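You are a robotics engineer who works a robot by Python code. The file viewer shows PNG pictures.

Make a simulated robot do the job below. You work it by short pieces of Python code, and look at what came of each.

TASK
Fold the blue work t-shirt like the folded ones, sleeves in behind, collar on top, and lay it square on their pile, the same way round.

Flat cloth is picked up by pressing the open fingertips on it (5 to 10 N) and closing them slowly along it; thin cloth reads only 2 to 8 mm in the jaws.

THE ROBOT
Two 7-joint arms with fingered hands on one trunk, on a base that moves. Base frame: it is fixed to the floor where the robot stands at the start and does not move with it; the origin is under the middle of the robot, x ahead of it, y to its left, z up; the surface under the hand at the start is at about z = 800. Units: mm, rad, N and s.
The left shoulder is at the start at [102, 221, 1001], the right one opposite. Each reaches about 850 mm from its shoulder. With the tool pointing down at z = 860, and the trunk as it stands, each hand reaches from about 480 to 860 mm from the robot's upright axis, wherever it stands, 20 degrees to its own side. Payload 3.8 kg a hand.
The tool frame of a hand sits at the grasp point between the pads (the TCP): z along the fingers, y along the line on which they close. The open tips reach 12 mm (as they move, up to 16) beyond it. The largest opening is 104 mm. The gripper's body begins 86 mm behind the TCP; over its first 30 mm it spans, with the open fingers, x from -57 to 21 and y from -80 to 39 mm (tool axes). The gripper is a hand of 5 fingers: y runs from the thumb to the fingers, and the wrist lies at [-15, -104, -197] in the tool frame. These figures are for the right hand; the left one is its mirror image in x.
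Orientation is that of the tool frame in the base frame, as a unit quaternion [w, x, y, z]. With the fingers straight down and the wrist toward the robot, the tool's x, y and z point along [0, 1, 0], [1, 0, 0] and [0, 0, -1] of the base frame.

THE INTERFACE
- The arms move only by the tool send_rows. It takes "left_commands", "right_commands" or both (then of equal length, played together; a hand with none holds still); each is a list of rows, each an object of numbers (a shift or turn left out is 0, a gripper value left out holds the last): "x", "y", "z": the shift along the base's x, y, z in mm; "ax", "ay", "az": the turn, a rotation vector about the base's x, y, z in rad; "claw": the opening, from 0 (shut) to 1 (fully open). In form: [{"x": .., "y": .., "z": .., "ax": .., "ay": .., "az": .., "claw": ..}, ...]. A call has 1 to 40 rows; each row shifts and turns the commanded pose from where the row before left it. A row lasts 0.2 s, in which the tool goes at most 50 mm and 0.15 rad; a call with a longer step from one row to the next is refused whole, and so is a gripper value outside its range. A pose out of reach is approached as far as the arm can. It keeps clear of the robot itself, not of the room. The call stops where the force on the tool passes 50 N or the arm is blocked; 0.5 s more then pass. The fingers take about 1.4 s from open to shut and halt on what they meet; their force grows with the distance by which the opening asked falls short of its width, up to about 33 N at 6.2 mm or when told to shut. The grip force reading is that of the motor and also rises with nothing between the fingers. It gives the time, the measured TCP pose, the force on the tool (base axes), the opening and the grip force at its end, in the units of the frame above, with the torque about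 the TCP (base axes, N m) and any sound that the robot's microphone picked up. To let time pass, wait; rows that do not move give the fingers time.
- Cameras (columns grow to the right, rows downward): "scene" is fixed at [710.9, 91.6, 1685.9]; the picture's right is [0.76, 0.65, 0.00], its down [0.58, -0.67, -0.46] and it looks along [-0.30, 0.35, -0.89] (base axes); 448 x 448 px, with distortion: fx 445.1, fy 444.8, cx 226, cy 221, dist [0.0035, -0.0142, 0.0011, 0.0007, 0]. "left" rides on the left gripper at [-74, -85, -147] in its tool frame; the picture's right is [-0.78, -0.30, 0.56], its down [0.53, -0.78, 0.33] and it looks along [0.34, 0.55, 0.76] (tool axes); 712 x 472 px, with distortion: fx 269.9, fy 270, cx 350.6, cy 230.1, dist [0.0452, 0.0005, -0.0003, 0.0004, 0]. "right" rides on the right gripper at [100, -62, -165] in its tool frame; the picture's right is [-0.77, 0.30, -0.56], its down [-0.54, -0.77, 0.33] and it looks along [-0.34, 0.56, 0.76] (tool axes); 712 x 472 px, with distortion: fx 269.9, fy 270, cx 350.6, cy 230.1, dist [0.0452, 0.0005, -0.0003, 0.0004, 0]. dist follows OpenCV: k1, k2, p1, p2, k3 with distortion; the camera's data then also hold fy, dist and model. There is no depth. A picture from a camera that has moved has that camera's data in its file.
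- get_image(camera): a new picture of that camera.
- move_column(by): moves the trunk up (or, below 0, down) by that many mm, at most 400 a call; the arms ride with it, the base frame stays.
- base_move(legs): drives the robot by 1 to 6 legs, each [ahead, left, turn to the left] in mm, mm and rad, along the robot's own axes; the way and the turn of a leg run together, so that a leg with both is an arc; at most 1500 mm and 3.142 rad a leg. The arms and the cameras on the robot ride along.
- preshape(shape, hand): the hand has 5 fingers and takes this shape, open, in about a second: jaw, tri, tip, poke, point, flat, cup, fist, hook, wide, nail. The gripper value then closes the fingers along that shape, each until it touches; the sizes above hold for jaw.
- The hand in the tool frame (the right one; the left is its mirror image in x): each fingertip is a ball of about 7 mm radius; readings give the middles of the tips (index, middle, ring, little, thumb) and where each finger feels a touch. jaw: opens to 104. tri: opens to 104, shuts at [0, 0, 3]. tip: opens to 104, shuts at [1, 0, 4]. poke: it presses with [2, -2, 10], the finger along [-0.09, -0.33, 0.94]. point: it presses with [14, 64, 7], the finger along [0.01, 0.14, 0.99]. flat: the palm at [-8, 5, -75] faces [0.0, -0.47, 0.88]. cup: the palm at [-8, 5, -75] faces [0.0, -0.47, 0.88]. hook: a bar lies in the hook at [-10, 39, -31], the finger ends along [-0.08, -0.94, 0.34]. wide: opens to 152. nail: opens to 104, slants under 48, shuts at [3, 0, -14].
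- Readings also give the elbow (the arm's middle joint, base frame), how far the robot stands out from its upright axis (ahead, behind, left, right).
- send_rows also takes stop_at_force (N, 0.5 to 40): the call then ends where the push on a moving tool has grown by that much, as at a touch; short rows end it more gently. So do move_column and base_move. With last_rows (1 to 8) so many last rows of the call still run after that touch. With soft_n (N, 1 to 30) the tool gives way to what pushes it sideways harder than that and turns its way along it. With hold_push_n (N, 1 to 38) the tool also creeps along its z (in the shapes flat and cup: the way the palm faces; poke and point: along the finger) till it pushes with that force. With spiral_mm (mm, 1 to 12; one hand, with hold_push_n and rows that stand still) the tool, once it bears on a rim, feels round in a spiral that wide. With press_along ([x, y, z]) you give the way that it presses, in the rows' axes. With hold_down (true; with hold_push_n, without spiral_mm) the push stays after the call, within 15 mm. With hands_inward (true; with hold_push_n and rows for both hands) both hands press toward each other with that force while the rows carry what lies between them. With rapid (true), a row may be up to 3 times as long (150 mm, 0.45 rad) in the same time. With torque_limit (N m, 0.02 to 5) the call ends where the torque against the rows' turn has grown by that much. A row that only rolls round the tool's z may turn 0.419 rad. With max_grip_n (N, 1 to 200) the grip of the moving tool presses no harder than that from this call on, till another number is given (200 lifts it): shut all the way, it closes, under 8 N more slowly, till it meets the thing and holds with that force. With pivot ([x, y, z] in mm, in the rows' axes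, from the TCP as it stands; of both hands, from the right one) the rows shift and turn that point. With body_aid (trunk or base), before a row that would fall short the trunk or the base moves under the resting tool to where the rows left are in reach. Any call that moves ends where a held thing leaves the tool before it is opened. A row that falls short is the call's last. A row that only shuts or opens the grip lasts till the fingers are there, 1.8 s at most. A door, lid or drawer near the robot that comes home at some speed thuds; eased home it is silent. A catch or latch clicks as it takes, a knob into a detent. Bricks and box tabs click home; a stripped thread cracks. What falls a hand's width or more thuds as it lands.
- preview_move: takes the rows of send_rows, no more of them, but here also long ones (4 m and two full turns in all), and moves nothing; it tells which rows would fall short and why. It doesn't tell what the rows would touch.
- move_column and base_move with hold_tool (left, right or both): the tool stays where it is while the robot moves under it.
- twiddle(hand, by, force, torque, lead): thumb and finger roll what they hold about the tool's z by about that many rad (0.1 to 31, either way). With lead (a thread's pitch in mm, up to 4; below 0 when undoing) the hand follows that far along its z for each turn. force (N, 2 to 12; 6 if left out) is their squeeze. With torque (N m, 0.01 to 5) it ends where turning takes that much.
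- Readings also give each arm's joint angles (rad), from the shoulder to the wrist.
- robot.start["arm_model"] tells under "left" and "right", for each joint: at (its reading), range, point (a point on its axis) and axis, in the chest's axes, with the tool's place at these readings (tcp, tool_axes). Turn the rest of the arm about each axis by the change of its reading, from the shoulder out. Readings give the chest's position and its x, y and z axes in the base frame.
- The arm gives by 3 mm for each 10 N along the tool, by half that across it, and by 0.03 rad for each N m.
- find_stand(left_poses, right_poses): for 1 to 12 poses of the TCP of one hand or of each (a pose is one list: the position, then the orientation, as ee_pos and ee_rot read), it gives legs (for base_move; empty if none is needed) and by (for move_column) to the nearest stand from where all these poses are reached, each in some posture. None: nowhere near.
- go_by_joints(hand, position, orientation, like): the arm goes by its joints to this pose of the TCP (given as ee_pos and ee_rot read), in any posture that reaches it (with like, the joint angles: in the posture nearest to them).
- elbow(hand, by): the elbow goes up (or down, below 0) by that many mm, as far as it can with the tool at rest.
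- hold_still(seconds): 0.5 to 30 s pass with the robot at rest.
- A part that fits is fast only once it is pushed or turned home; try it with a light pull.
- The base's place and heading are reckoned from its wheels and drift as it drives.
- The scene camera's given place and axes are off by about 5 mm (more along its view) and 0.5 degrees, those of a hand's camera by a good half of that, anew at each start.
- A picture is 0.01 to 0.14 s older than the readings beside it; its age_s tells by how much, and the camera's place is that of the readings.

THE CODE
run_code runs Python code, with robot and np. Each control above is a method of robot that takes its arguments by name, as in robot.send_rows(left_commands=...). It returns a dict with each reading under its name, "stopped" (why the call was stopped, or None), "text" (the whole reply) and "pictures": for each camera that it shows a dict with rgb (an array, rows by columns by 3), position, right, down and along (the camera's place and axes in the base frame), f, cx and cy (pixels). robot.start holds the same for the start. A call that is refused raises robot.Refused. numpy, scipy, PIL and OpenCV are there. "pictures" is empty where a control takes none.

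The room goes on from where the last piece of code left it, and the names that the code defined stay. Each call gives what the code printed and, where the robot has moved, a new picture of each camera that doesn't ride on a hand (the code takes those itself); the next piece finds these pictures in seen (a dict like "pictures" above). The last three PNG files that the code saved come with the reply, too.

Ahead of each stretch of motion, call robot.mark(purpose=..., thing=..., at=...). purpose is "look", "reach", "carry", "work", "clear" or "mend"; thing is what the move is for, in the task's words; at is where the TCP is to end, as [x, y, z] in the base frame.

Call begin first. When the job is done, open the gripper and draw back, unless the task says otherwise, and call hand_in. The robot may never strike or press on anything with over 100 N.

Request:
begin()

```text
The code runs in /workdir/runs/start0.
clock: 0.0
left_ee_pos: [382.8, 457.7, 1089.6]
left_ee_rot: [-0.001, 0.707, 0.708, -0.004]
left_ft_force: [0.0, 0.0, 0.0]
left_moment: [0.0, 0.0, 0.0]
left_width: 103.6
left_gripper_force: 0.0
left_shape: jaw
left_fingertips: [[-6.6, 58.5, 3.3], [11.2, 58.6, 4.0], [27.4, 60.5, 0.0], [42.7, 56.2, -18.3], [-0.4, -58.9, 2.3]]
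left_joint angles: [0.618, 1.477, 0.778, 1.852, 1.604, -2.004, 0.241]
left_elbow: [123.8, 514.0, 1000.9]
right_ee_pos: [428.2, 75.2, 1109.2]
right_ee_rot: [0.001, 0.71, 0.704, -0.001]
right_ft_force: [0.0, 0.0, 0.0]
right_moment: [0.0, 0.0, 0.0]
right_width: 103.6
right_gripper_force: 0.1
right_shape: jaw
right_fingertips: [[5.8, 58.3, 3.4], [-11.1, 59.0, 4.2], [-28.8, 59.3, -0.1], [-43.3, 56.7, -19.1], [-0.1, -59.5, 1.9]]
right_joint angles: [2.429, 0.129, -1.131, 1.618, -1.679, 2.004, -1.696]
right_elbow: [349.0, -232.0, 1160.0]
trunk travel left (down, up): [-100.0, 356.0]
robot x, y, heading: [0.6, 0.6, -0.002]
stands out: [500.0, 320.0, 570.0, 300.0]
chest position: [64.2, 0.3, 1013.7]
chest axes: [[0.9459, 0.0, -0.3245], [0.0, 1.0, -0.0001], [0.3245, 0.0001, 0.9459]]
at 0 s; pictures: scene
```

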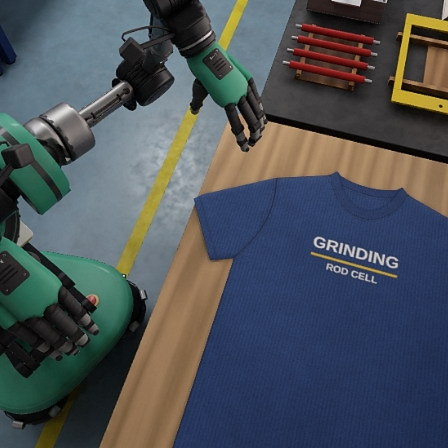

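```python
from PIL import Image
import cv2, json
print(robot.start.keys())
def save(p,name,s=1):
    im=Image.fromarray(np.asarray(p['rgb']).astype(np.uint8))
    if s!=1: im=im.resize((int(im.width*s),int(im.height*s)),Image.LANCZOS)
    im.save(name)
P={}
for c in ['scene','left','right']:
    r=robot.get_image(camera=c)
    P[c]=r['pictures'][c]
    print({k:v for k,v in P[c].items() if k!='rgb'})
    save(P[c],c+'.png',2)
print(robot.start['arm_model'])
```

```text
dict_keys(['stopped', 'text', 'clock', 'left_ee_pos', 'left_ee_rot', 'left_ft_force', 'left_moment', 'left_width', 'left_gripper_force', 'left_shape', 'left_fingertips', 'left_joint angles', 'left_elbow', 'right_ee_pos', 'right_ee_rot', 'right_ft_force', 'right_moment', 'right_width', 'right_gripper_force', 'right_shape', 'right_fingertips', 'right_joint angles', 'right_elbow', 'trunk travel left (down, up)', 'robot x, y, heading', 'stands out', 'chest position', 'chest axes', 'pictures', 'arm_model'])
{'position': array([ 710.9,   91.6, 1685.9]), 'right': array([0.7603, 0.6496, 0.    ]), 'down': array([ 0.5754, -0.6736, -0.4639]), 'along': array([-0.3013,  0.3527, -0.8859]), 'f': 445.1, 'cx': 226.0, 'cy': 221.0, 'fy': 444.8, 'dist': array([ 0.0035, -0.0142,  0.0011,  0.0007,  0.    ]), 'model': 'radial', 'age_s': 0.036}
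{'position': array([ 299.3,  383.4, 1237.1]), 'right': array([-0.3014, -0.7776, -0.5517]), 'down': array([-0.7835,  0.5318, -0.3214]), 'along': array([ 0.5433,  0.3354, -0.7696]), 'f': 269.9, 'cx': 350.6, 'cy': 230.1, 'fy': 270.0, 'dist': array([ 0.0452,  0.0005, -0.0003,  0.0004,  0.    ]), 'model': 'radial', 'age_s': 0.02}
{'position': array([ 367.5,  176.3, 1273.9]), 'right': array([ 0.2959, -0.7727,  0.5617]), 'down': array([-0.7796, -0.5351, -0.3254]), 'along': array([ 0.5519, -0.3416, -0.7607]), 'f': 269.9, 'cx': 350.6, 'cy': 230.1, 'fy': 270.0, 'dist': array([ 0.0452,  0.0005, -0.0003,  0.0004,  0.    ]), 'model': 'radial', 'age_s': 0.03}
{'left': {'at': [0.61785, 1.47602, 0.77754, 1.85127, 1.60413, -2.00311, 0.24016], 'range': [[-1.15192, 2.96706], [-0.40143, 2.56563], [-2.56563, 2.56563], [0.03491, 2.51327], [-2.86234, 2.86234], [-2.00713, 2.00713], [-3.00197, 3.00197]], 'point': [[39.6, 151.9, 0.2], [39.6, 221.0, 0.2], [44.4, 308.2, -6.5], [60.8, 513.6, 6.8], [80.0, 520.2, 113.9], [114.3, 473.0, 329.2], [159.6, 472.9, 298.0]], 'axis': [[0.0, -1.0, -0.0001], [0.8149, 0.0, 0.5796], [-0.0548, -0.9955, 0.077], [0.9829, -0.0674, -0.1715], [-0.1539, 0.2119, -0.9651], [-0.1341, -0.9722, -0.1921], [-0.8244, 0.0019, 0.5659]], 'slides': [False, False, False, False, False, False, False], 'tcp': [276.0, 457.4, 175.4], 'tool_axes': [[-0.0005, 1.0, -0.0041], [0.9481, 0.0018, 0.3178], [0.3178, -0.0037, -0.9481]]}, 'right': {'at': [2.42863, 0.12915, -1.13115, 1.61792, -1.67866, 2.00399, -1.69681], 'range': [[-1.15192, 2.96706], [-0.40143, 2.56563], [-2.56563, 2.56563], [0.03491, 2.51327], [-2.86234, 2.86234], [-2.00713, 2.00713], [-3.00197, 3.00197]], 'point': [[39.6, -152.2, 0.2], [39.6, -221.2, 0.1], [96.5, -232.5, 65.9], [221.7, -232.3, 230.1], [211.5, -140.2, 287.5], [149.9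, 61.1, 361.3], [195.5, 60.7, 330.5]], 'axis': [[0.0, -1.0, -0.0001], [0.7567, 0.0001, -0.6538], [0.6484, -0.1289, 0.7503], [-0.7205, -0.4222, 0.5501], [-0.2762, 0.9023, 0.3309], [-0.5549, 0.1314, -0.8215], [0.8282, -0.0062, -0.5604]], 'slides': [False, False, False, False, False, False, False], 'tcp': [312.8, 74.9, 208.6], 'tool_axes': [[0.0084, 1.0, 0.0013], [0.946, -0.0084, 0.3242], [0.3242, -0.0015, -0.946]]}}
at 0 s; pictures: scene.png, left.png, right.png
```

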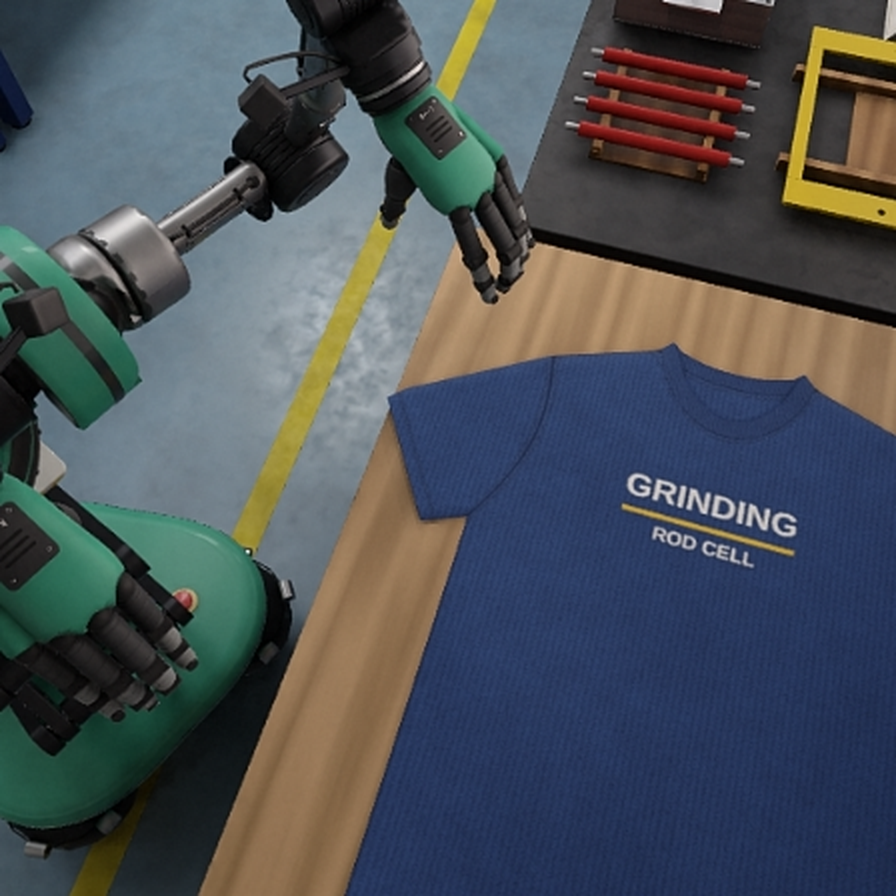

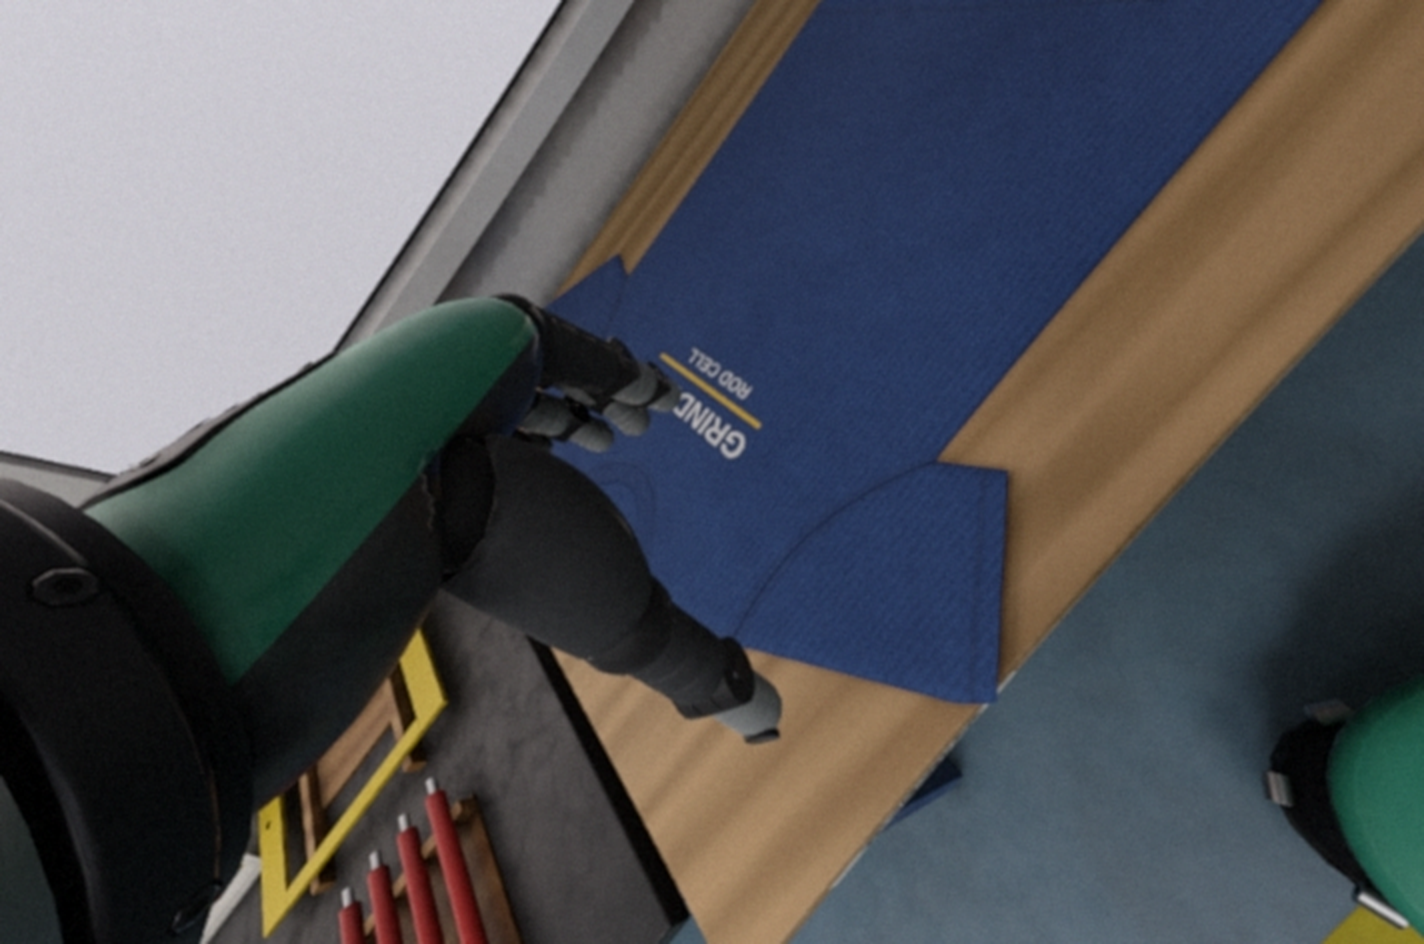

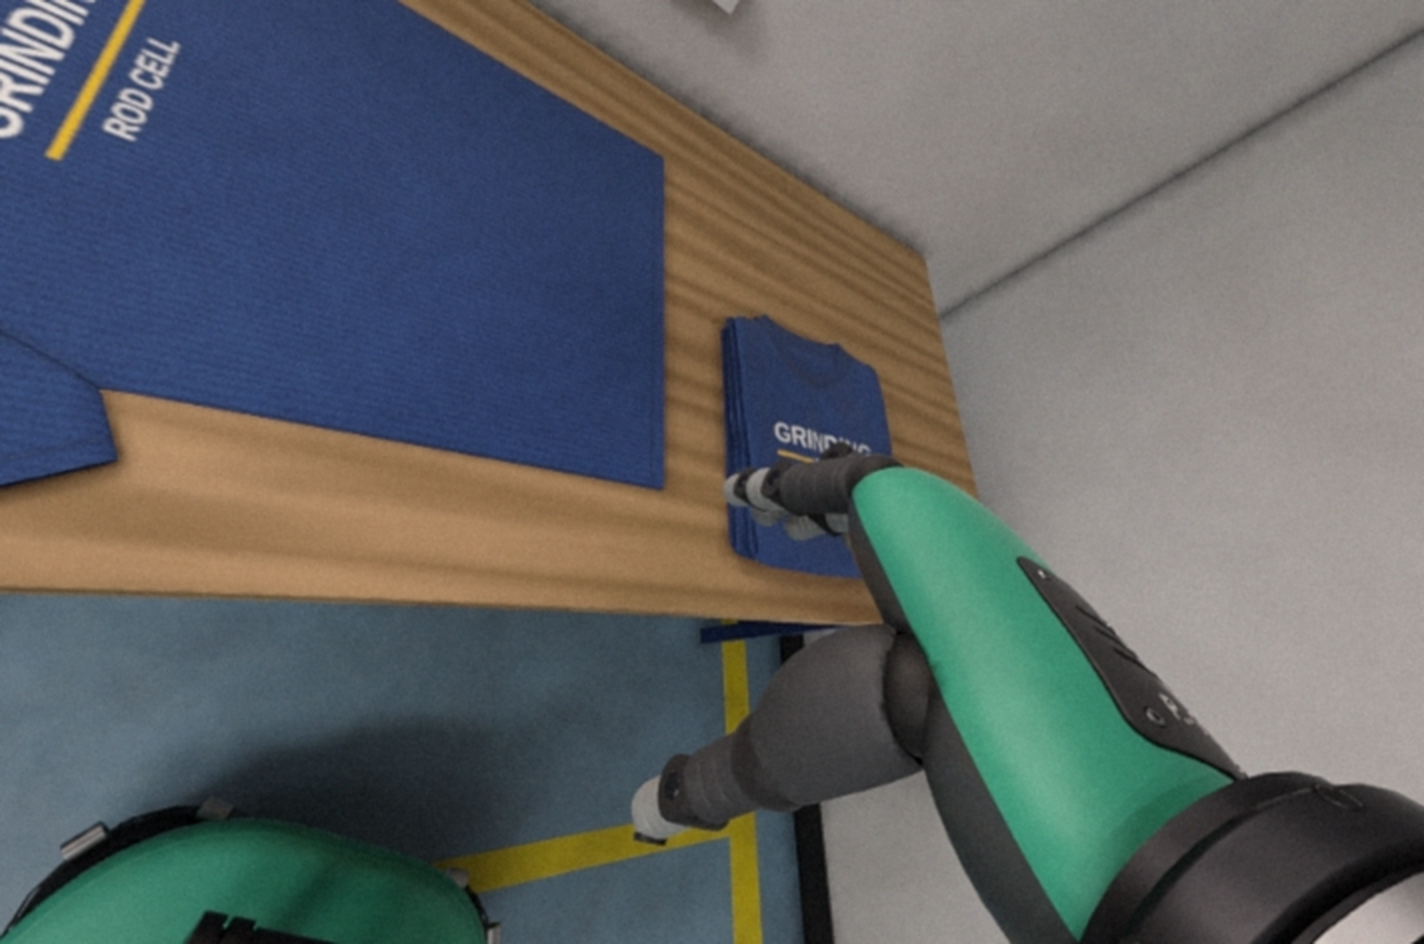

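```python
def Kof(p): return np.array([[p['f'],0,p['cx']],[0,p.get('fy',p['f']),p['cy']],[0,0,1.]])
def Rof(p): return np.array([p['right'],p['down'],p['along']],float)
def proj(p,X):
    X=np.asarray(X,float); c=(X-p['position'])@Rof(p).T
    z=c[...,2]; x=c[...,0]/z; y=c[...,1]/z
    k1,k2,p1,p2,k3=p['dist']; r2=x*x+y*y
    d=1+k1*r2+k2*r2**2+k3*r2**3
    xd=x*d+2*p1*x*y+p2*(r2+2*x*x); yd=y*d+p1*(r2+2*y*y)+2*p2*x*y
    u=p['f']*xd+p['cx']; v=p['fy']*yd+p['cy']
    bad=(z<=1)|(r2>4)
    return np.where(bad,-1e4,u),np.where(bad,-1e4,v)
def ray(p,u,v):
    n=cv2.undistortPointsIter(np.array([[[u,v]]],float),Kof(p),np.array(p['dist'],float),None,None,(3,50,1e-9))[0,0]
    d=Rof(p).T@np.array([n[0],n[1],1]); return d/np.linalg.norm(d)
def gp(p,u,v,z=800):
    d=ray(p,u,v); return p['position']+d*(z-p['position'][2])/d[2]
def tri(obs):
    A=np.zeros((3,3));b=np.zeros(3)
    for p,u,v in obs:
        d=ray(p,u,v);M=np.eye(3)-np.outer(d,d);A+=M;b+=M@p['position']
    X=np.linalg.solve(A,b)
    return X,[np.linalg.norm(np.cross(X-p['position'],ray(p,u,v))) for p,u,v in obs]
def ortho(p,xr=(200,1400),yr=(-1000,800),z=800,s=0.8,grid=100,name=None):
    # picture up = +x, picture right = -y
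    W=int((yr[1]-yr[0])*s);H=int((xr[1]-xr[0])*s)
    yy=yr[1]-(np.arange(W)+.5)/s; xx=xr[1]-(np.arange(H)+.5)/s
    X,Y=np.meshgrid(xx,yy,indexing='ij')
    u,v=proj(p,np.stack([X,Y,np.full_like(X,z)],-1))
    im=cv2.remap(np.asarray(p['rgb']).astype(np.uint8),u.astype(np.float32),v.astype(np.float32),cv2.INTER_CUBIC)
    if grid:
        ov=im.copy()
        for x in range(int(np.ceil(xr[0]/grid)*grid),int(xr[1])+1,grid):
            r=int((xr[1]-x)*s); cv2.line(ov,(0,r),(W,r),(255,255,255),1); cv2.putText(im,str(x),(2,r-2),0,0.4,(255,255,0),1);cv2.putText(ov,str(x),(2,r-2),0,0.4,(255,255,0),1)
        for y in range(int(np.ceil(yr[0]/grid)*grid),int(yr[1])+1,grid):
            c=int((yr[1]-y)*s); cv2.line(ov,(c,0),(c,H),(255,255,255),1); cv2.putText(im,str(y),(c+2,12),0,0.4,(255,255,0),1);cv2.putText(ov,str(y),(c+2,12),0,0.4,(255,255,0),1)
        im=cv2.addWeighted(im,0.75,ov,0.25,0)
    if name: Image.fromarray(im).save(name)
    return im
P0=dict(P)
for c in P: ortho(P[c],name='o_'+c+'.png')
print(tri([(P['scene'],422/2,519/2),(P['left'],1007/2,472/2),(P['right'],117/2,461/2)]))
print(tri([(P['scene'],468/2,516/2),(P['left'],938/2,462/2),(P['right'],100/2,389/2)]))
print(tri([(P['scene'],622/2,507/2),(P['left'],759/2,426/2),(P['right'],53/2,158/2)]))
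print(tri([(P['scene'],389/2,397/2),(P['left'],995/2,703/2)]))
```

```text
(array([448.5191011 , 346.41820962, 796.7645874 ]), [np.float64(7.228645058138539), np.float64(3.925504524002588), np.float64(9.945646517691786)])
(array([483.30576738, 382.0287359 , 794.59919833]), [np.float64(7.155070400565507), np.float64(4.402146574835513), np.float64(9.82393179840418)])
(array([605.35145369, 498.12932556, 799.81320084]), [np.float64(6.4059114854668655), np.float64(4.392425864193316), np.float64(10.366894719896509)])
(array([313.9489618 , 441.64005034, 796.44545903]), [np.float64(1.573538811866921), np.float64(1.5735388118668128)])
at 0 s; pictures: o_scene.png, o_left.png, o_right.png
```

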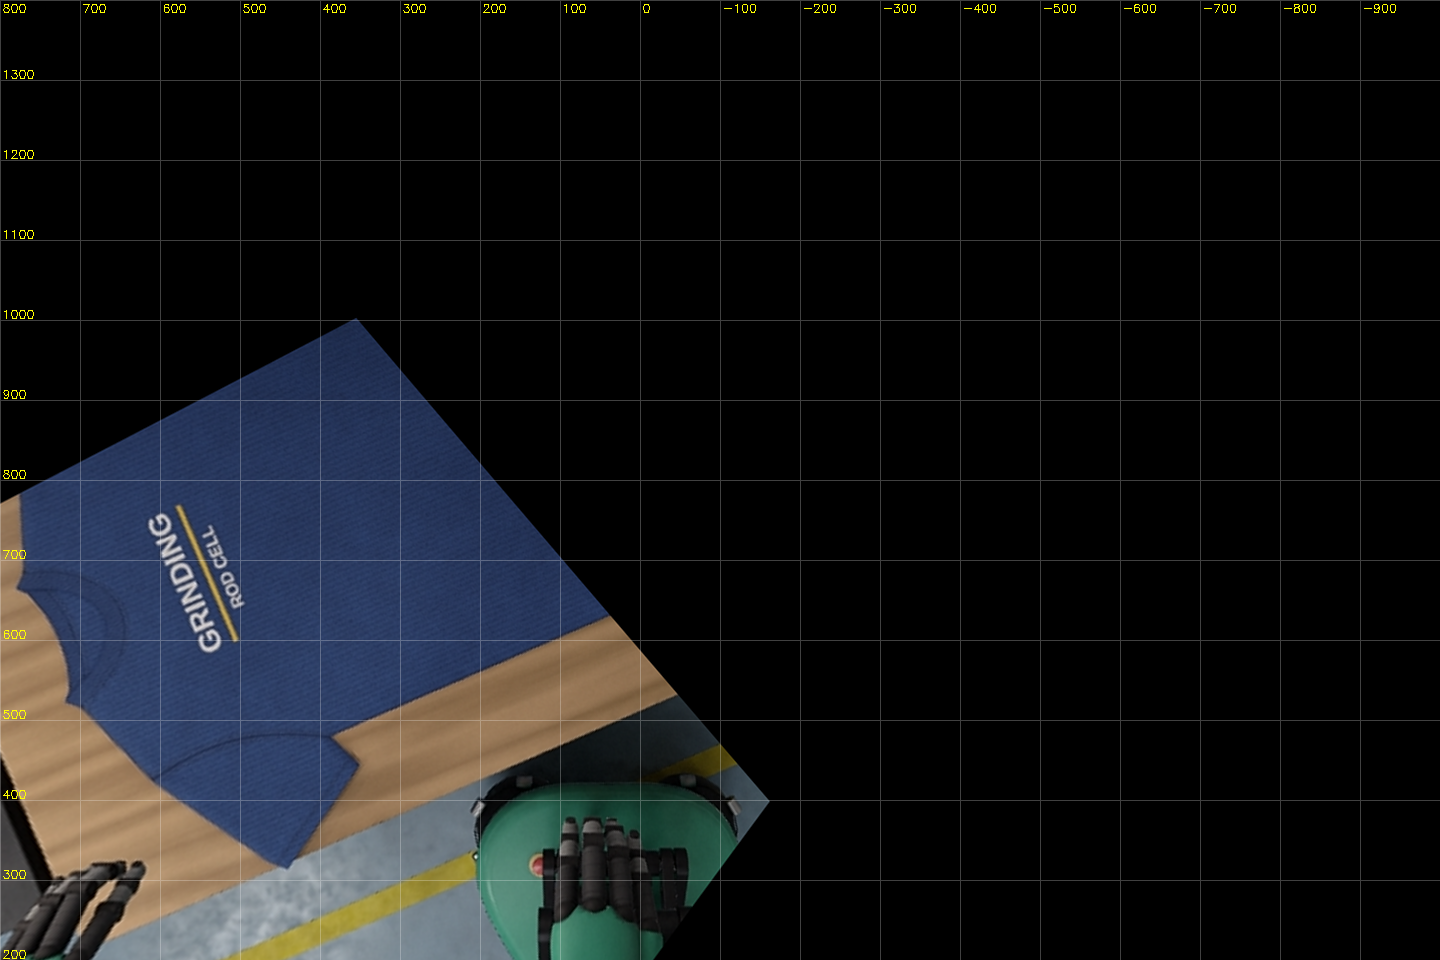

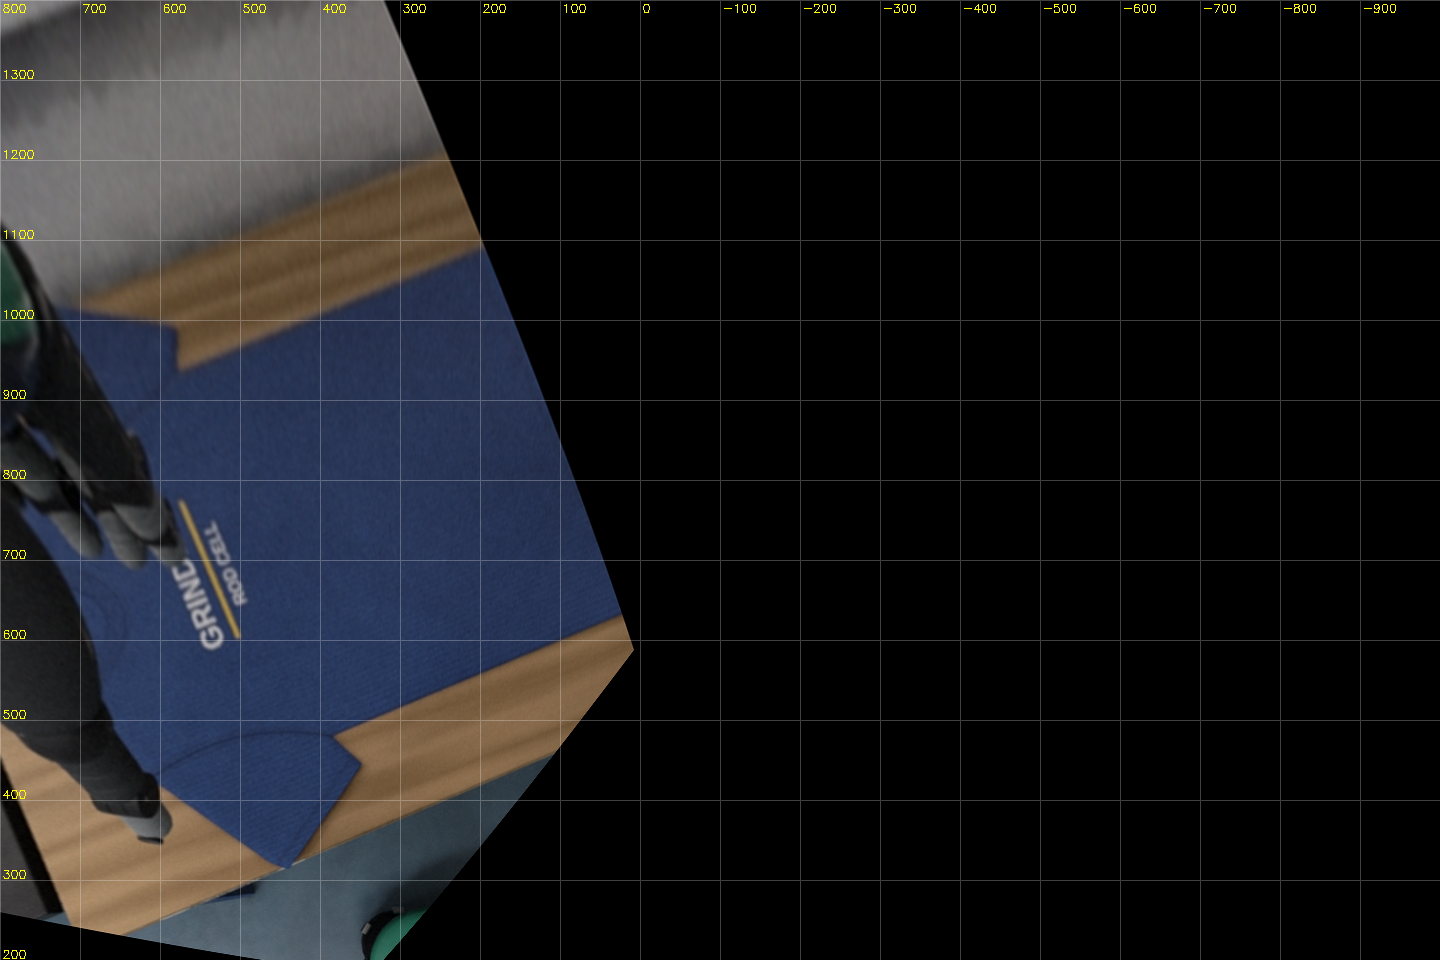

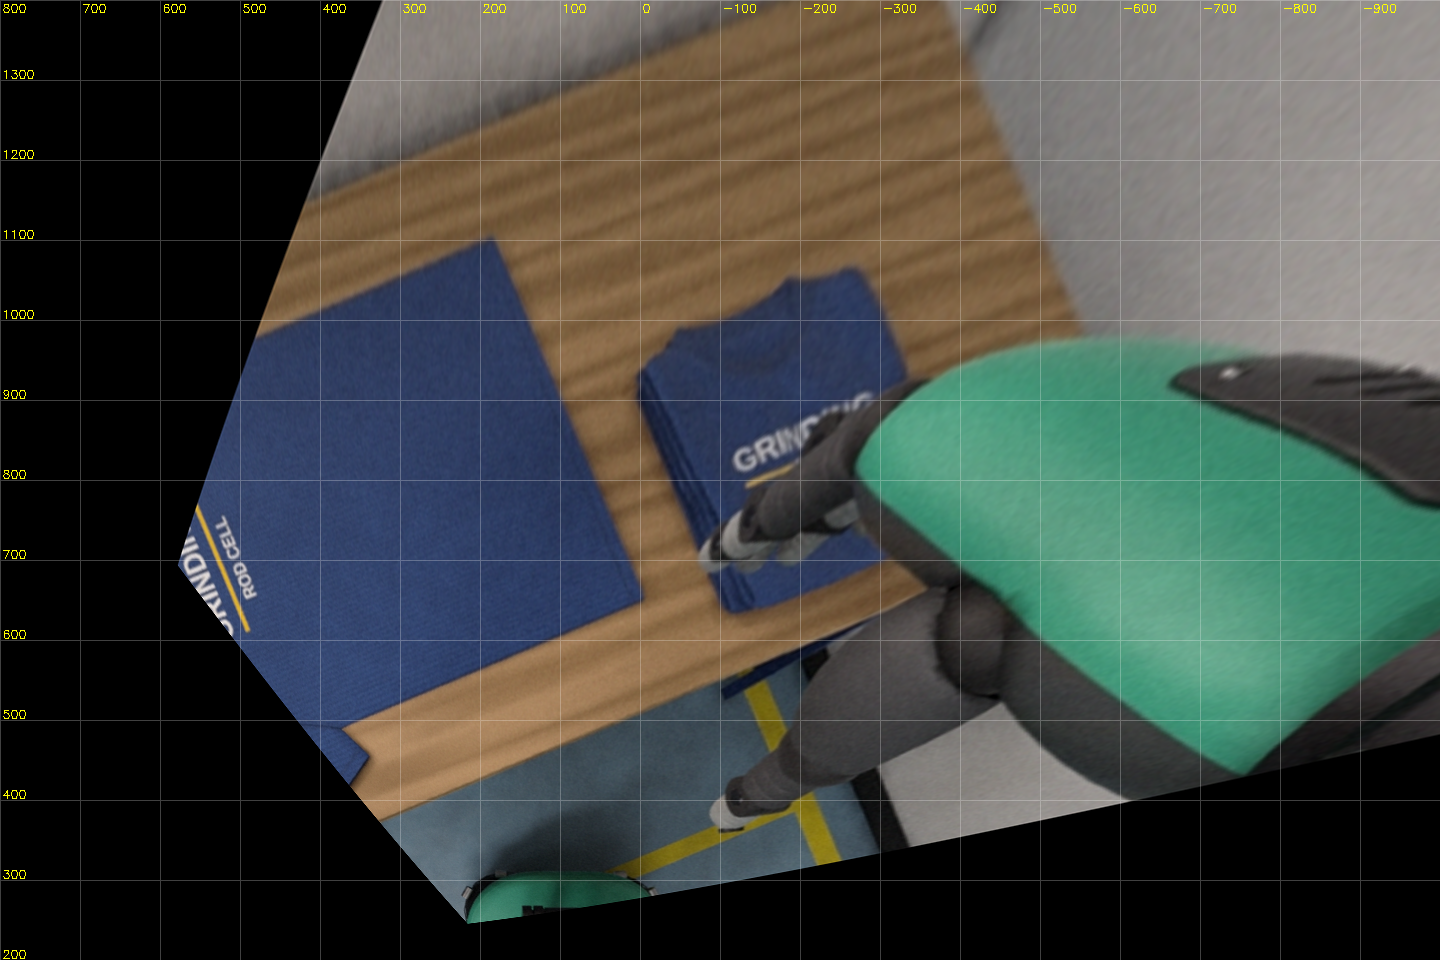

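```python
from scipy.spatial.transform import Rotation as Rot
p=P0['scene']
A=gp(p,468/2,516/2);B=gp(p,347/2,895/2);print(np.degrees(np.arctan2(*(B-A)[[0,1]]*[1,-1])))
p=P0['left']
A=gp(p,938/2,462/2);B=gp(p,1322/2,0);print(np.degrees(np.arctan2(*(B-A)[[0,1]]*[1,-1])))
p=P0['right']
A=gp(p,100/2,389/2);B=gp(p,663/2,488/2);print(np.degrees(np.arctan2(*(B-A)[[0,1]]*[1,-1])))
TH=np.radians(23.0)
RT=Rot.from_euler('z',TH).as_matrix()
def T2B(v): return np.asarray(v,float)@RT.T
def B2T(v): return np.asarray(v,float)@RT
def orthoT(p,ar=(300,1300),br=(-950,650),z=800,s=0.9,grid=100,name=None):
    q=dict(p); 
    for k in ['position','right','down','along']: q[k]=B2T(p[k])
    return ortho(q,ar,br,z,s,grid,name)
ims=[orthoT(P0[c],grid=0) for c in ['scene','left','right']]
Image.fromarray(np.vstack([orthoT(P0['scene'],ar=(400,1250),s=.8),orthoT(P0['left'],ar=(400,1250),s=.8)])).save('a.png')
orthoT(P0['right'],name='b.png')
Image.fromarray(P0['right']['rgb'][140:310,340:480]).resize((980,1190),Image.BICUBIC).save('c.png')
for n,(u,v) in dict(tip=(389,397),slv=(422,519),pit=(468,516),sh=(555,357),n1=(674,344),n2=(806,376),y1=(622,507),y2=(794,553)).items(): print(n,B2T(gp(P0['scene'],u/2,v/2)).round())
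for n,(u,v) in dict(tip=(995,703),slv=(1007,472),pit=(938,462),fpit=(628,275),fslv=(620,255),y1=(759,426),y2=(661,356)).items(): print(n,B2T(gp(P0['left'],u/2,v/2)).round())
for n,(u,v) in dict(slv=(117,461),pit=(100,389),h1=(663,488),h2=(662,157),y1=(53,158)).items(): print(n,B2T(gp(P0['right'],u/2,v/2)).round())
print(tri([(P0['scene'],285/2,590/2),(P0['left'],1328/2,712/2),(P0['right'],215/2,808/2)]))
print(tri([(P0['scene'],268/2,652/2),(P0['right'],215/2,808/2)]))
print(tri([(P0['scene'],38/2,848/2),(P0['right'],460/2,878/2)]))
print('feet',B2T(gp(P0['left'],960/2,775/2,0)),B2T(gp(P0['right'],702/2,642/2,0)))
```

```text
23.598612797347524
23.38917989071382
23.38364112742461
tip [464. 283. 800.]
slv [548. 150. 800.]
pit [594. 168. 800.]
sh [633. 394. 800.]
n1 [763. 454. 800.]
n2 [919. 457. 800.]
y1 [750. 229. 800.]
y2 [934. 232. 800.]
tip [460. 283. 800.]
slv [544. 147. 800.]
pit [588. 166. 800.]
fpit [1085.  166.  800.]
fslv [1129.  148.  800.]
y1 [751. 226. 800.]
y2 [932. 228. 800.]
slv [550. 133. 800.]
pit [595. 152. 800.]
h1 [ 598. -260.  800.]
h2 [1086. -261.  800.]
y1 [753. 211. 800.]
(array([245.95794756, 217.10418034, 409.5532179 ]), [np.float64(32.09174404608071), np.float64(21.834967544469826), np.float64(46.80151469513386)])
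(array([238.2765671 , 175.00714764, 232.08365488]), [np.float64(3.8129124236414174), np.float64(3.812912423641354)])
(array([ 218.701995  , -201.86006294,  251.89462677]), [np.float64(44.639182889362665), np.float64(44.63918288936264)])
feet [493.93424132 511.46260646   0.        ] [ 501.00529936 -852.51031526    0.        ]
at 0 s; pictures: a.png, b.png, c.png
```

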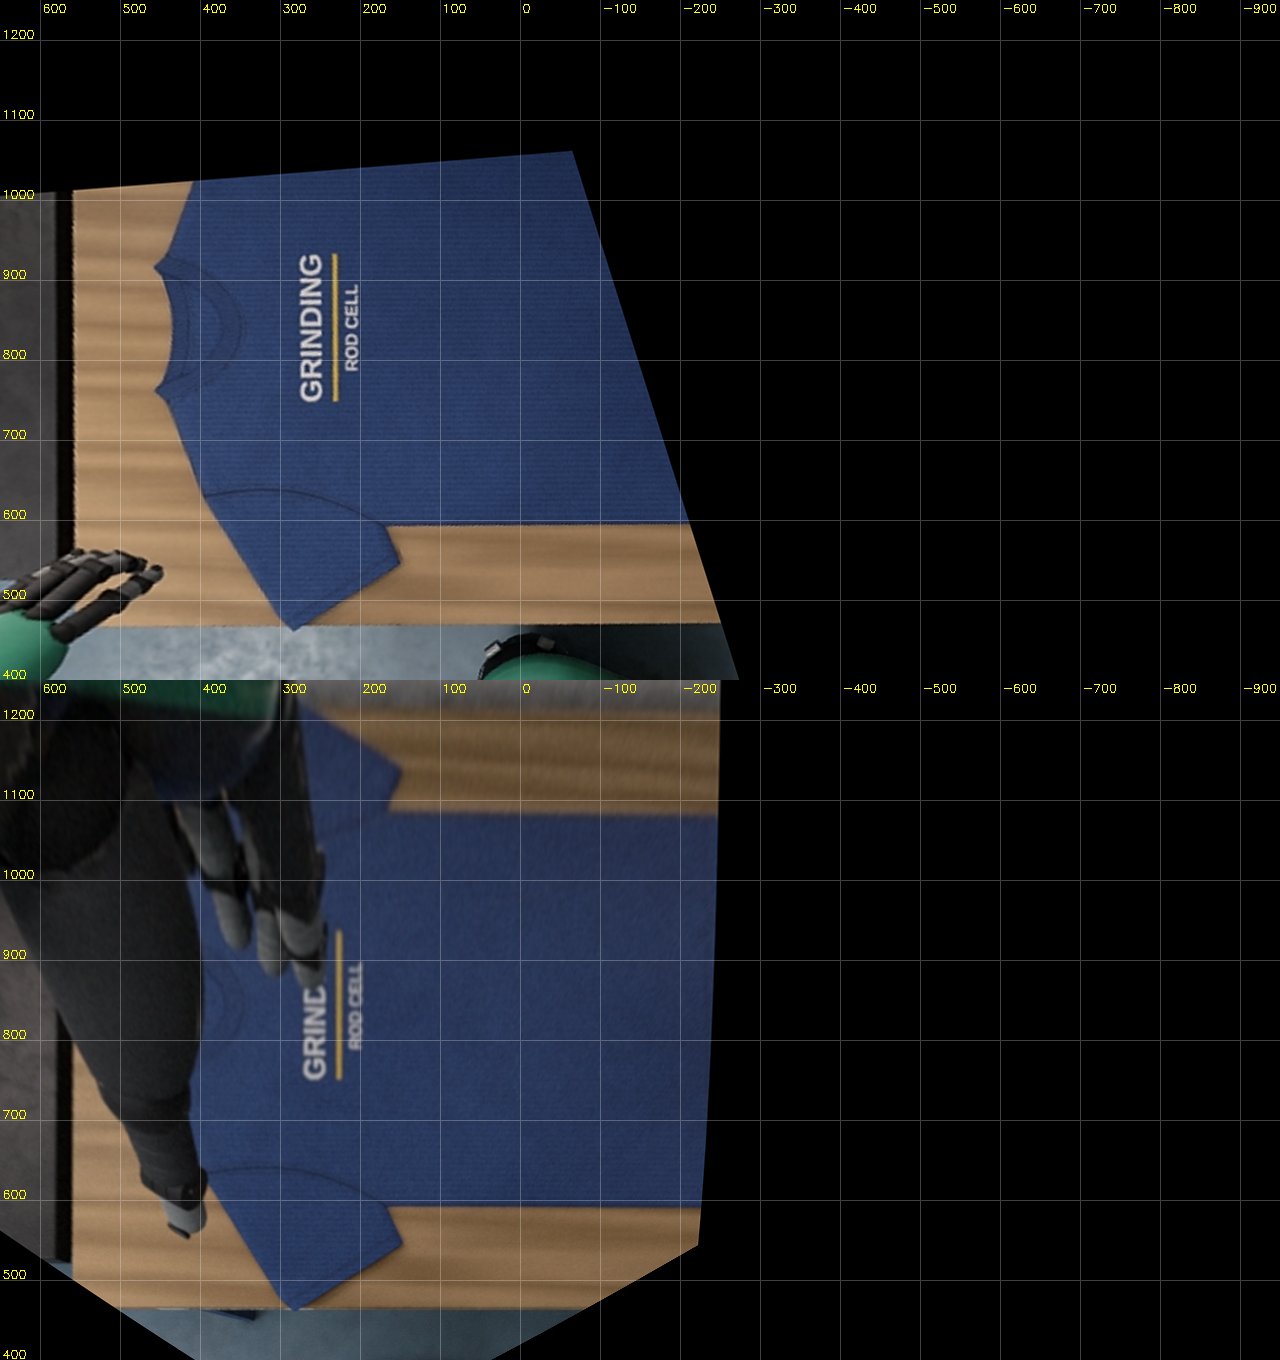

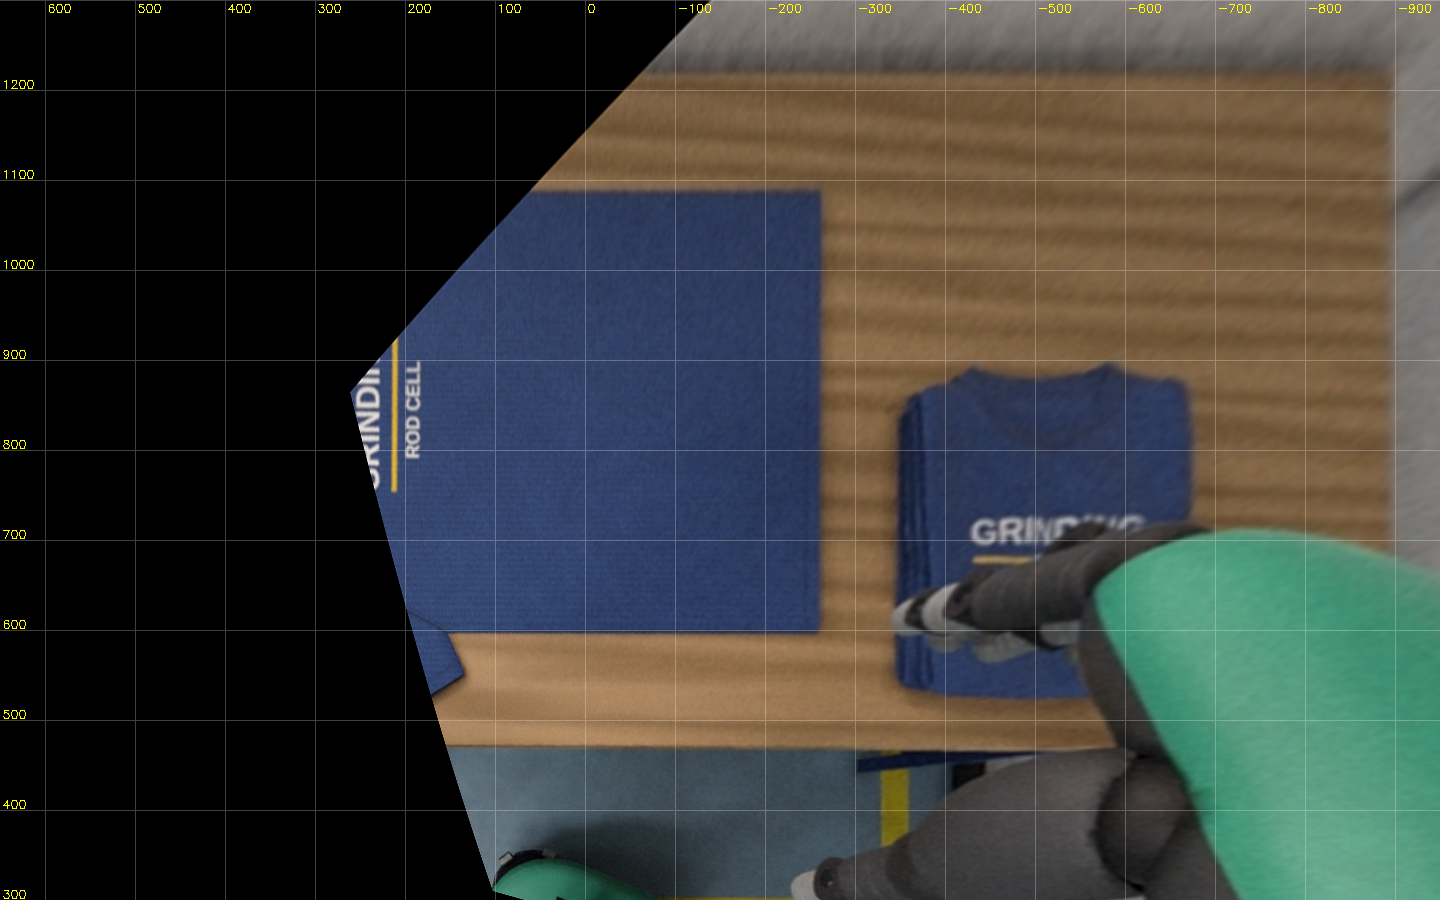

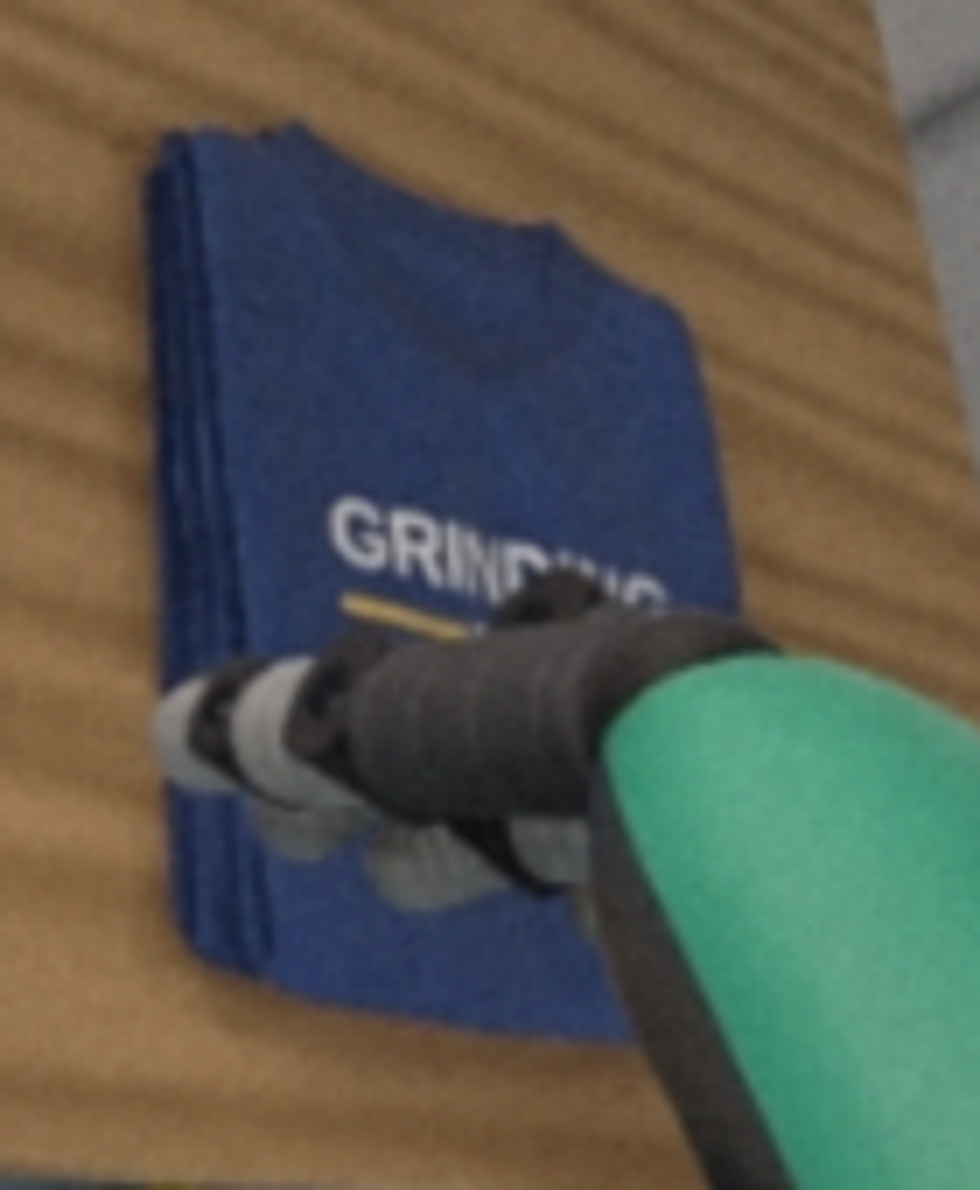

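```python
TH=np.radians(23.3)
RT=Rot.from_euler('z',TH).as_matrix()
R0=np.array([[0,1,0],[1,0,0],[0,0,-1.]]).T
def toolR(yaw=0,tilt=0,roll=0):
    # table-frame; tilt>0: fingers point away from the wrist side (forward)
    return (Rot.from_euler('z',yaw,degrees=True)*Rot.from_euler('y',-tilt,degrees=True)*Rot.from_euler('x',roll,degrees=True)).as_matrix()@R0
def q_of(R):
    x,y,z,w=Rot.from_matrix(R).as_quat(); return [w,x,y,z]
def R_of(q): return Rot.from_quat([q[1],q[2],q[3],q[0]]).as_matrix()
def pose(a,b,z,yaw=0,tilt=0,roll=0): return list(map(float,list(T2B([a,b,z]))+q_of(RT@toolR(yaw,tilt,roll))))
AM=robot.start['arm_model']
def fk(h,q):
    m=AM[h];R=np.eye(3);t=np.zeros(3);pts=[];axs=[]
    for i in range(7):
        ax=np.array(m['axis'][i]);ax=ax/np.linalg.norm(ax);pt=np.array(m['point'][i])
        pts.append(R@pt+t);axs.append(R@ax)
        Ri=Rot.from_rotvec(ax*(q[i]-m['at'][i])).as_matrix()
        t=R@(pt-Ri@pt)+t;R=R@Ri
    return R@np.array(m['tcp'])+t,R@np.array(m['tool_axes']).T,np.array(pts),np.array(axs)
from scipy.optimize import least_squares
def ik(h,p,R,q0,w=0.02):
    lo,hi=np.array(AM[h]['range']).T
    def f(q):
        pp,RR,_,_=fk(h,q)
        return np.r_[(pp-p)/100,Rot.from_matrix(RR@R.T).as_rotvec()*2,w*(q-q0),0.01*((q-(lo+hi)/2)/((hi-lo)/2))**5*5]
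    s=least_squares(f,np.clip(q0,lo+1e-3,hi-1e-3),bounds=(lo,hi))
    r=f(s.x);return s.x,np.linalg.norm(r[:3])*100,np.linalg.norm(r[3:6])/2
L=[pose(700,390,811),pose(900,390,1060),pose(625,390,825,tilt=25),pose(882,390,811),pose(630,390,1050),pose(870,390,820,tilt=-10)]
Rr=[pose(700,-216,811),pose(900,-216,1060),pose(625,-216,825,tilt=25),pose(882,-216,811),pose(630,-216,1050),pose(870,-216,820,tilt=-10)]
r=robot.find_stand(left_poses=L,right_poses=Rr);print(r)
cp=np.array(robot.start['chest position']);cR=np.array(robot.start['chest axes']).T
for a0 in [170,200]:
  for dz in [0,120]:
    print('a0',a0,dz)
    q=np.array(AM['left']['at'])
    for (a,b,z,t) in [(700,390,900,0),(700,390,811,0),(900,390,1060,0),(900,390,1060,20),(625,390,825,25),(882,390,811,0),(630,390,1050,0),(870,390,820,-10),(870,390,820,-25)]:
        pr=np.array([a-a0,b-87,z-dz]);q,e,er=ik('left',cR.T@(pr-cp),cR.T@toolR(0,t),q)
        print((a,b,z,t),q.round(2),round(e,1),round(er,3),(cR@fk('left',q)[2][3]+cp+[0,0,dz]).round())
```

```text
{'stopped': None, 'text': 'legs: [[300.0, 0.0, 0.0]]\nby: 100.0', 'legs': [[300.0, 0.0, 0.0]], 'by': 100.0, 'pictures': {}}
a0 170 0
(700, 390, 900, 0) [-0.02  1.8   0.57  2.14  1.44 -1.14  0.77] 0.0 0.0 [ 154.  502. 1070.]
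(700, 390, 811, 0) [-0.16  1.77  0.45  2.19  1.2  -0.97  0.88] 0.0 0.0 [ 158.  505. 1050.]
(900, 390, 1060, 0) [-0.69  2.54  1.34  0.84  1.7  -1.31  0.23] 0.5 0.003 [ 324.  363. 1130.]
(900, 390, 1060, 20) [-0.58  2.25  1.22  1.38  1.45 -0.93  0.56] 0.0 0.0 [ 269.  432. 1118.]
(625, 390, 825, 25) [-0.53  1.03  0.85  2.51  0.86 -0.86  0.57] 27.0 0.118 [ 15. 483. 901.]
(882, 390, 811, 0) [-0.8   2.3   0.93  1.39  1.56 -0.76  0.6 ] 0.1 0.001 [ 302.  422. 1075.]
(630, 390, 1050, 0) [-0.03  1.77  1.1   2.08  1.7  -1.59  0.68] 0.1 0.0 [ 144.  502. 1075.]
(870, 390, 820, -10) [-0.83  2.38  0.99  1.24  1.75 -0.97  0.43] 0.2 0.001 [ 317.  406. 1077.]
(870, 390, 820, -25) [-1.05  2.57  1.29  0.8   1.76 -1.34  0.21] 1.2 0.007 [ 359.  356. 1041.]
a0 170 120
(700, 390, 900, 0) [ 0.53  1.09 -0.11  2.19  0.87 -1.39  0.59] 0.0 0.0 [158. 478. 991.]
(700, 390, 811, 0) [ 0.37  1.06 -0.2   2.12  0.7  -1.18  0.62] 0.0 0.0 [137. 473. 975.]
(900, 390, 1060, 0) [ 1.66  0.6  -0.63  1.17  0.81 -1.55  0.23] 0.0 0.0 [ 351.  372. 1084.]
(900, 390, 1060, 20) [ 1.39  0.8  -0.56  1.57  0.74 -1.24  0.4 ] 0.0 0.0 [ 302.  419. 1038.]
(625, 390, 825, 25) [ 1.    1.76 -1.42  2.49 -0.39 -0.77  1.88] 0.3 0.001 [  88.  513. 1145.]
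(882, 390, 811, 0) [ 1.44  0.85 -1.19  1.32  0.97 -0.93  0.52] 0.1 0.001 [ 297.  423. 1036.]
(630, 390, 1050, 0) [ 1.69  1.62 -0.91  2.33  1.46 -1.41  0.74] 0.1 0.001 [ 115.  514. 1137.]
(870, 390, 820, -10) [ 1.54  0.79 -1.25  1.2   1.13 -1.1   0.42] 0.0 0.0 [ 316.  410. 1051.]
(870, 390, 820, -25) [ 1.66  0.54 -1.27  0.73  1.27 -1.32  0.18] 0.0 0.0 [ 361.  346. 1065.]
a0 200 0
(700, 390, 900, 0) [ 0.15  1.67  0.47  2.24  1.39 -1.25  0.76] 0.0 0.0 [ 135.  511. 1037.]
(700, 390, 811, 0) [ 0.02  1.56  0.34  2.3   1.13 -1.13  0.82] 0.1 0.0 [ 131.  513. 1000.]
(900, 390, 1060, 0) [-0.58  2.43  1.24  1.07  1.74 -1.29  0.33] 0.2 0.001 [ 297.  392. 1139.]
(900, 390, 1060, 20) [-0.49  2.16  1.16  1.52  1.44 -0.95  0.62] 0.0 0.0 [ 246.  448. 1119.]
(625, 390, 825, 25) [-0.52  0.88  0.9   2.51  1.08 -0.88  0.31] 38.5 0.186 [-13. 461. 876.]
(882, 390, 811, 0) [-0.73  2.22  0.88  1.55  1.48 -0.77  0.69] 0.1 0.0 [ 280.  440. 1080.]
(630, 390, 1050, 0) [ 0.03  1.7   1.11  2.16  1.72 -1.66  0.71] 0.1 0.0 [ 133.  507. 1059.]
(870, 390, 820, -10) [-0.74  2.29  0.92  1.42  1.7  -0.95  0.52] 0.1 0.0 [ 295.  426. 1085.]
(870, 390, 820, -25) [-0.9   2.46  1.07  1.05  1.88 -1.26  0.3 ] 0.3 0.001 [ 337.  384. 1068.]
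a0 200 120
(700, 390, 900, 0) [ 0.32  1.18  0.06  2.29  0.91 -1.35  0.65] 0.1 0.0 [ 130.  492. 1011.]
(700, 390, 811, 0) [ 0.18  1.12 -0.06  2.22  0.7  -1.15  0.67] 0.0 0.0 [111. 483. 989.]
(900, 390, 1060, 0) [ 1.6   0.69 -0.63  1.35  0.87 -1.6   0.3 ] 0.0 0.0 [ 333.  395. 1073.]
(900, 390, 1060, 20) [ 1.35  0.9  -0.56  1.71  0.79 -1.26  0.48] 0.0 0.0 [ 280.  440. 1040.]
(625, 390, 825, 25) [ 1.    1.83 -1.52  2.51 -0.57 -0.74  2.02] 9.2 0.027 [  73.  511. 1159.]
(882, 390, 811, 0) [ 1.46  0.97 -1.27  1.48  0.97 -0.92  0.63] 0.1 0.001 [ 276.  445. 1047.]
(630, 390, 1050, 0) [ 1.74  1.73 -0.93  2.42  1.53 -1.38  0.74] 0.2 0.001 [  83.  513. 1142.]
(870, 390, 820, -10) [ 1.53  0.9  -1.28  1.38  1.13 -1.1   0.51] 0.0 0.0 [ 294.  433. 1056.]
(870, 390, 820, -25) [ 1.63  0.7  -1.33  1.02  1.3  -1.32  0.31] 0.0 0.0 [ 337.  387. 1064.]
at 0 s; pictures: scene
```

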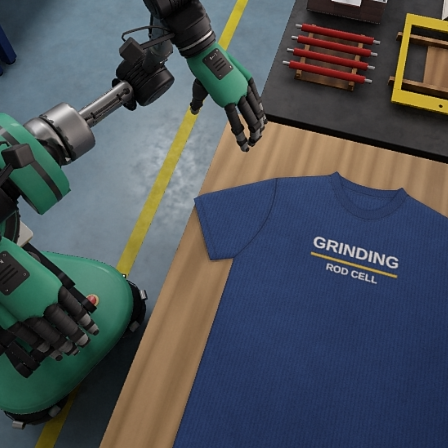

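```python
S=None
def upd(r):
    global S
    if 'left_ee_pos' in r: S=r
    return r
def show(r=None):
    r=r or S
    print('t',r.get('clock'),'stopped',r['stopped'])
    for h in ['left','right']:
        R=RT.T@R_of(r[h+'_ee_rot'])
        e=Rot.from_matrix(R@R0.T).as_euler('ZYX',degrees=True)*[1,-1,1]
        print(h,'T',B2T(r[h+'_ee_pos']).round(1),'yaw,tilt,roll',e.round(1),'F',B2T(r[h+'_ft_force']).round(1),'w',r[h+'_width'],'g',r[h+'_gripper_force'],'q',np.round(r[h+'_joint angles'],2),'elb',B2T(r[h+'_elbow']).round())
    x,y,hd=r['robot x, y, heading']
    print('base',B2T([x,y,0]).round(1),round(np.degrees(hd-TH),1),'chest',B2T(r['chest position']).round(),np.round(r['chest axes'][0],3),r['trunk travel left (down, up)'],r['stands out'])
def pics(cs=('scene','left','right')):
    return {c:robot.get_image(camera=c)['pictures'][c] for c in cs}
robot.mark(purpose='reach',thing='blue work t-shirt',at=list(map(float,T2B([700,390,811]))))
r=upd(robot.base_move(legs=[[140,118,float(TH+0.002)]]));show()
P1=pics()
r=upd(robot.move_column(by=100));show()
P2=pics()
save(P2['right'],'r.png',2);save(P2['left'],'l.png',2);save(P2['scene'],'s.png',2)
```

```text
t 2.2 stopped None
left T [ 543.   548.4 1089.1] yaw,tilt,roll [ 0.3 -0.5 -0.3] F [-0.3  0.6  0.6] w 103.6 g 0.1 q [ 0.62  1.48  0.78  1.85  1.6  -2.    0.24] elb [ 284.  603. 1001.]
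right T [ 589.5  165.5 1109. ] yaw,tilt,roll [-0.3 -0.1 -0.1] F [-0.2  0.4 -0.1] w 103.6 g 0.1 q [ 2.43  0.13 -1.13  1.62 -1.68  2.   -1.7 ] elb [ 510. -143. 1160.]
base [159.6  90.2   0. ] 0.4 chest [ 226.   89. 1014.] [ 0.867  0.377 -0.325] [-100.0, 356.0] [500.0, 340.0, 570.0, 320.0]
t 4.0 stopped None
left T [ 543.2  547.4 1188. ] yaw,tilt,roll [ 0.2 -0.7 -0.3] F [0.  0.1 0.1] w 103.6 g 0.1 q [ 0.74  1.47  0.38  1.82  1.55 -1.89  0.22] elb [ 252.  601. 1120.]
right T [ 590.2  164.7 1207.6] yaw,tilt,roll [-0.3  0.  -0.3] F [-0.4  0.1 -0.2] w 103.6 g 0.1 q [ 2.3   0.17 -1.28  1.57 -1.66  1.85 -1.76] elb [ 464. -154. 1283.]
base [159.4  90.1   0. ] 0.4 chest [ 181.   89. 1127.] [ 0.904  0.392 -0.172] [-200.0, 256.0] [500.0, 340.0, 570.0, 320.0]
at 4 s; pictures: scene, r.png, l.png, s.png
```

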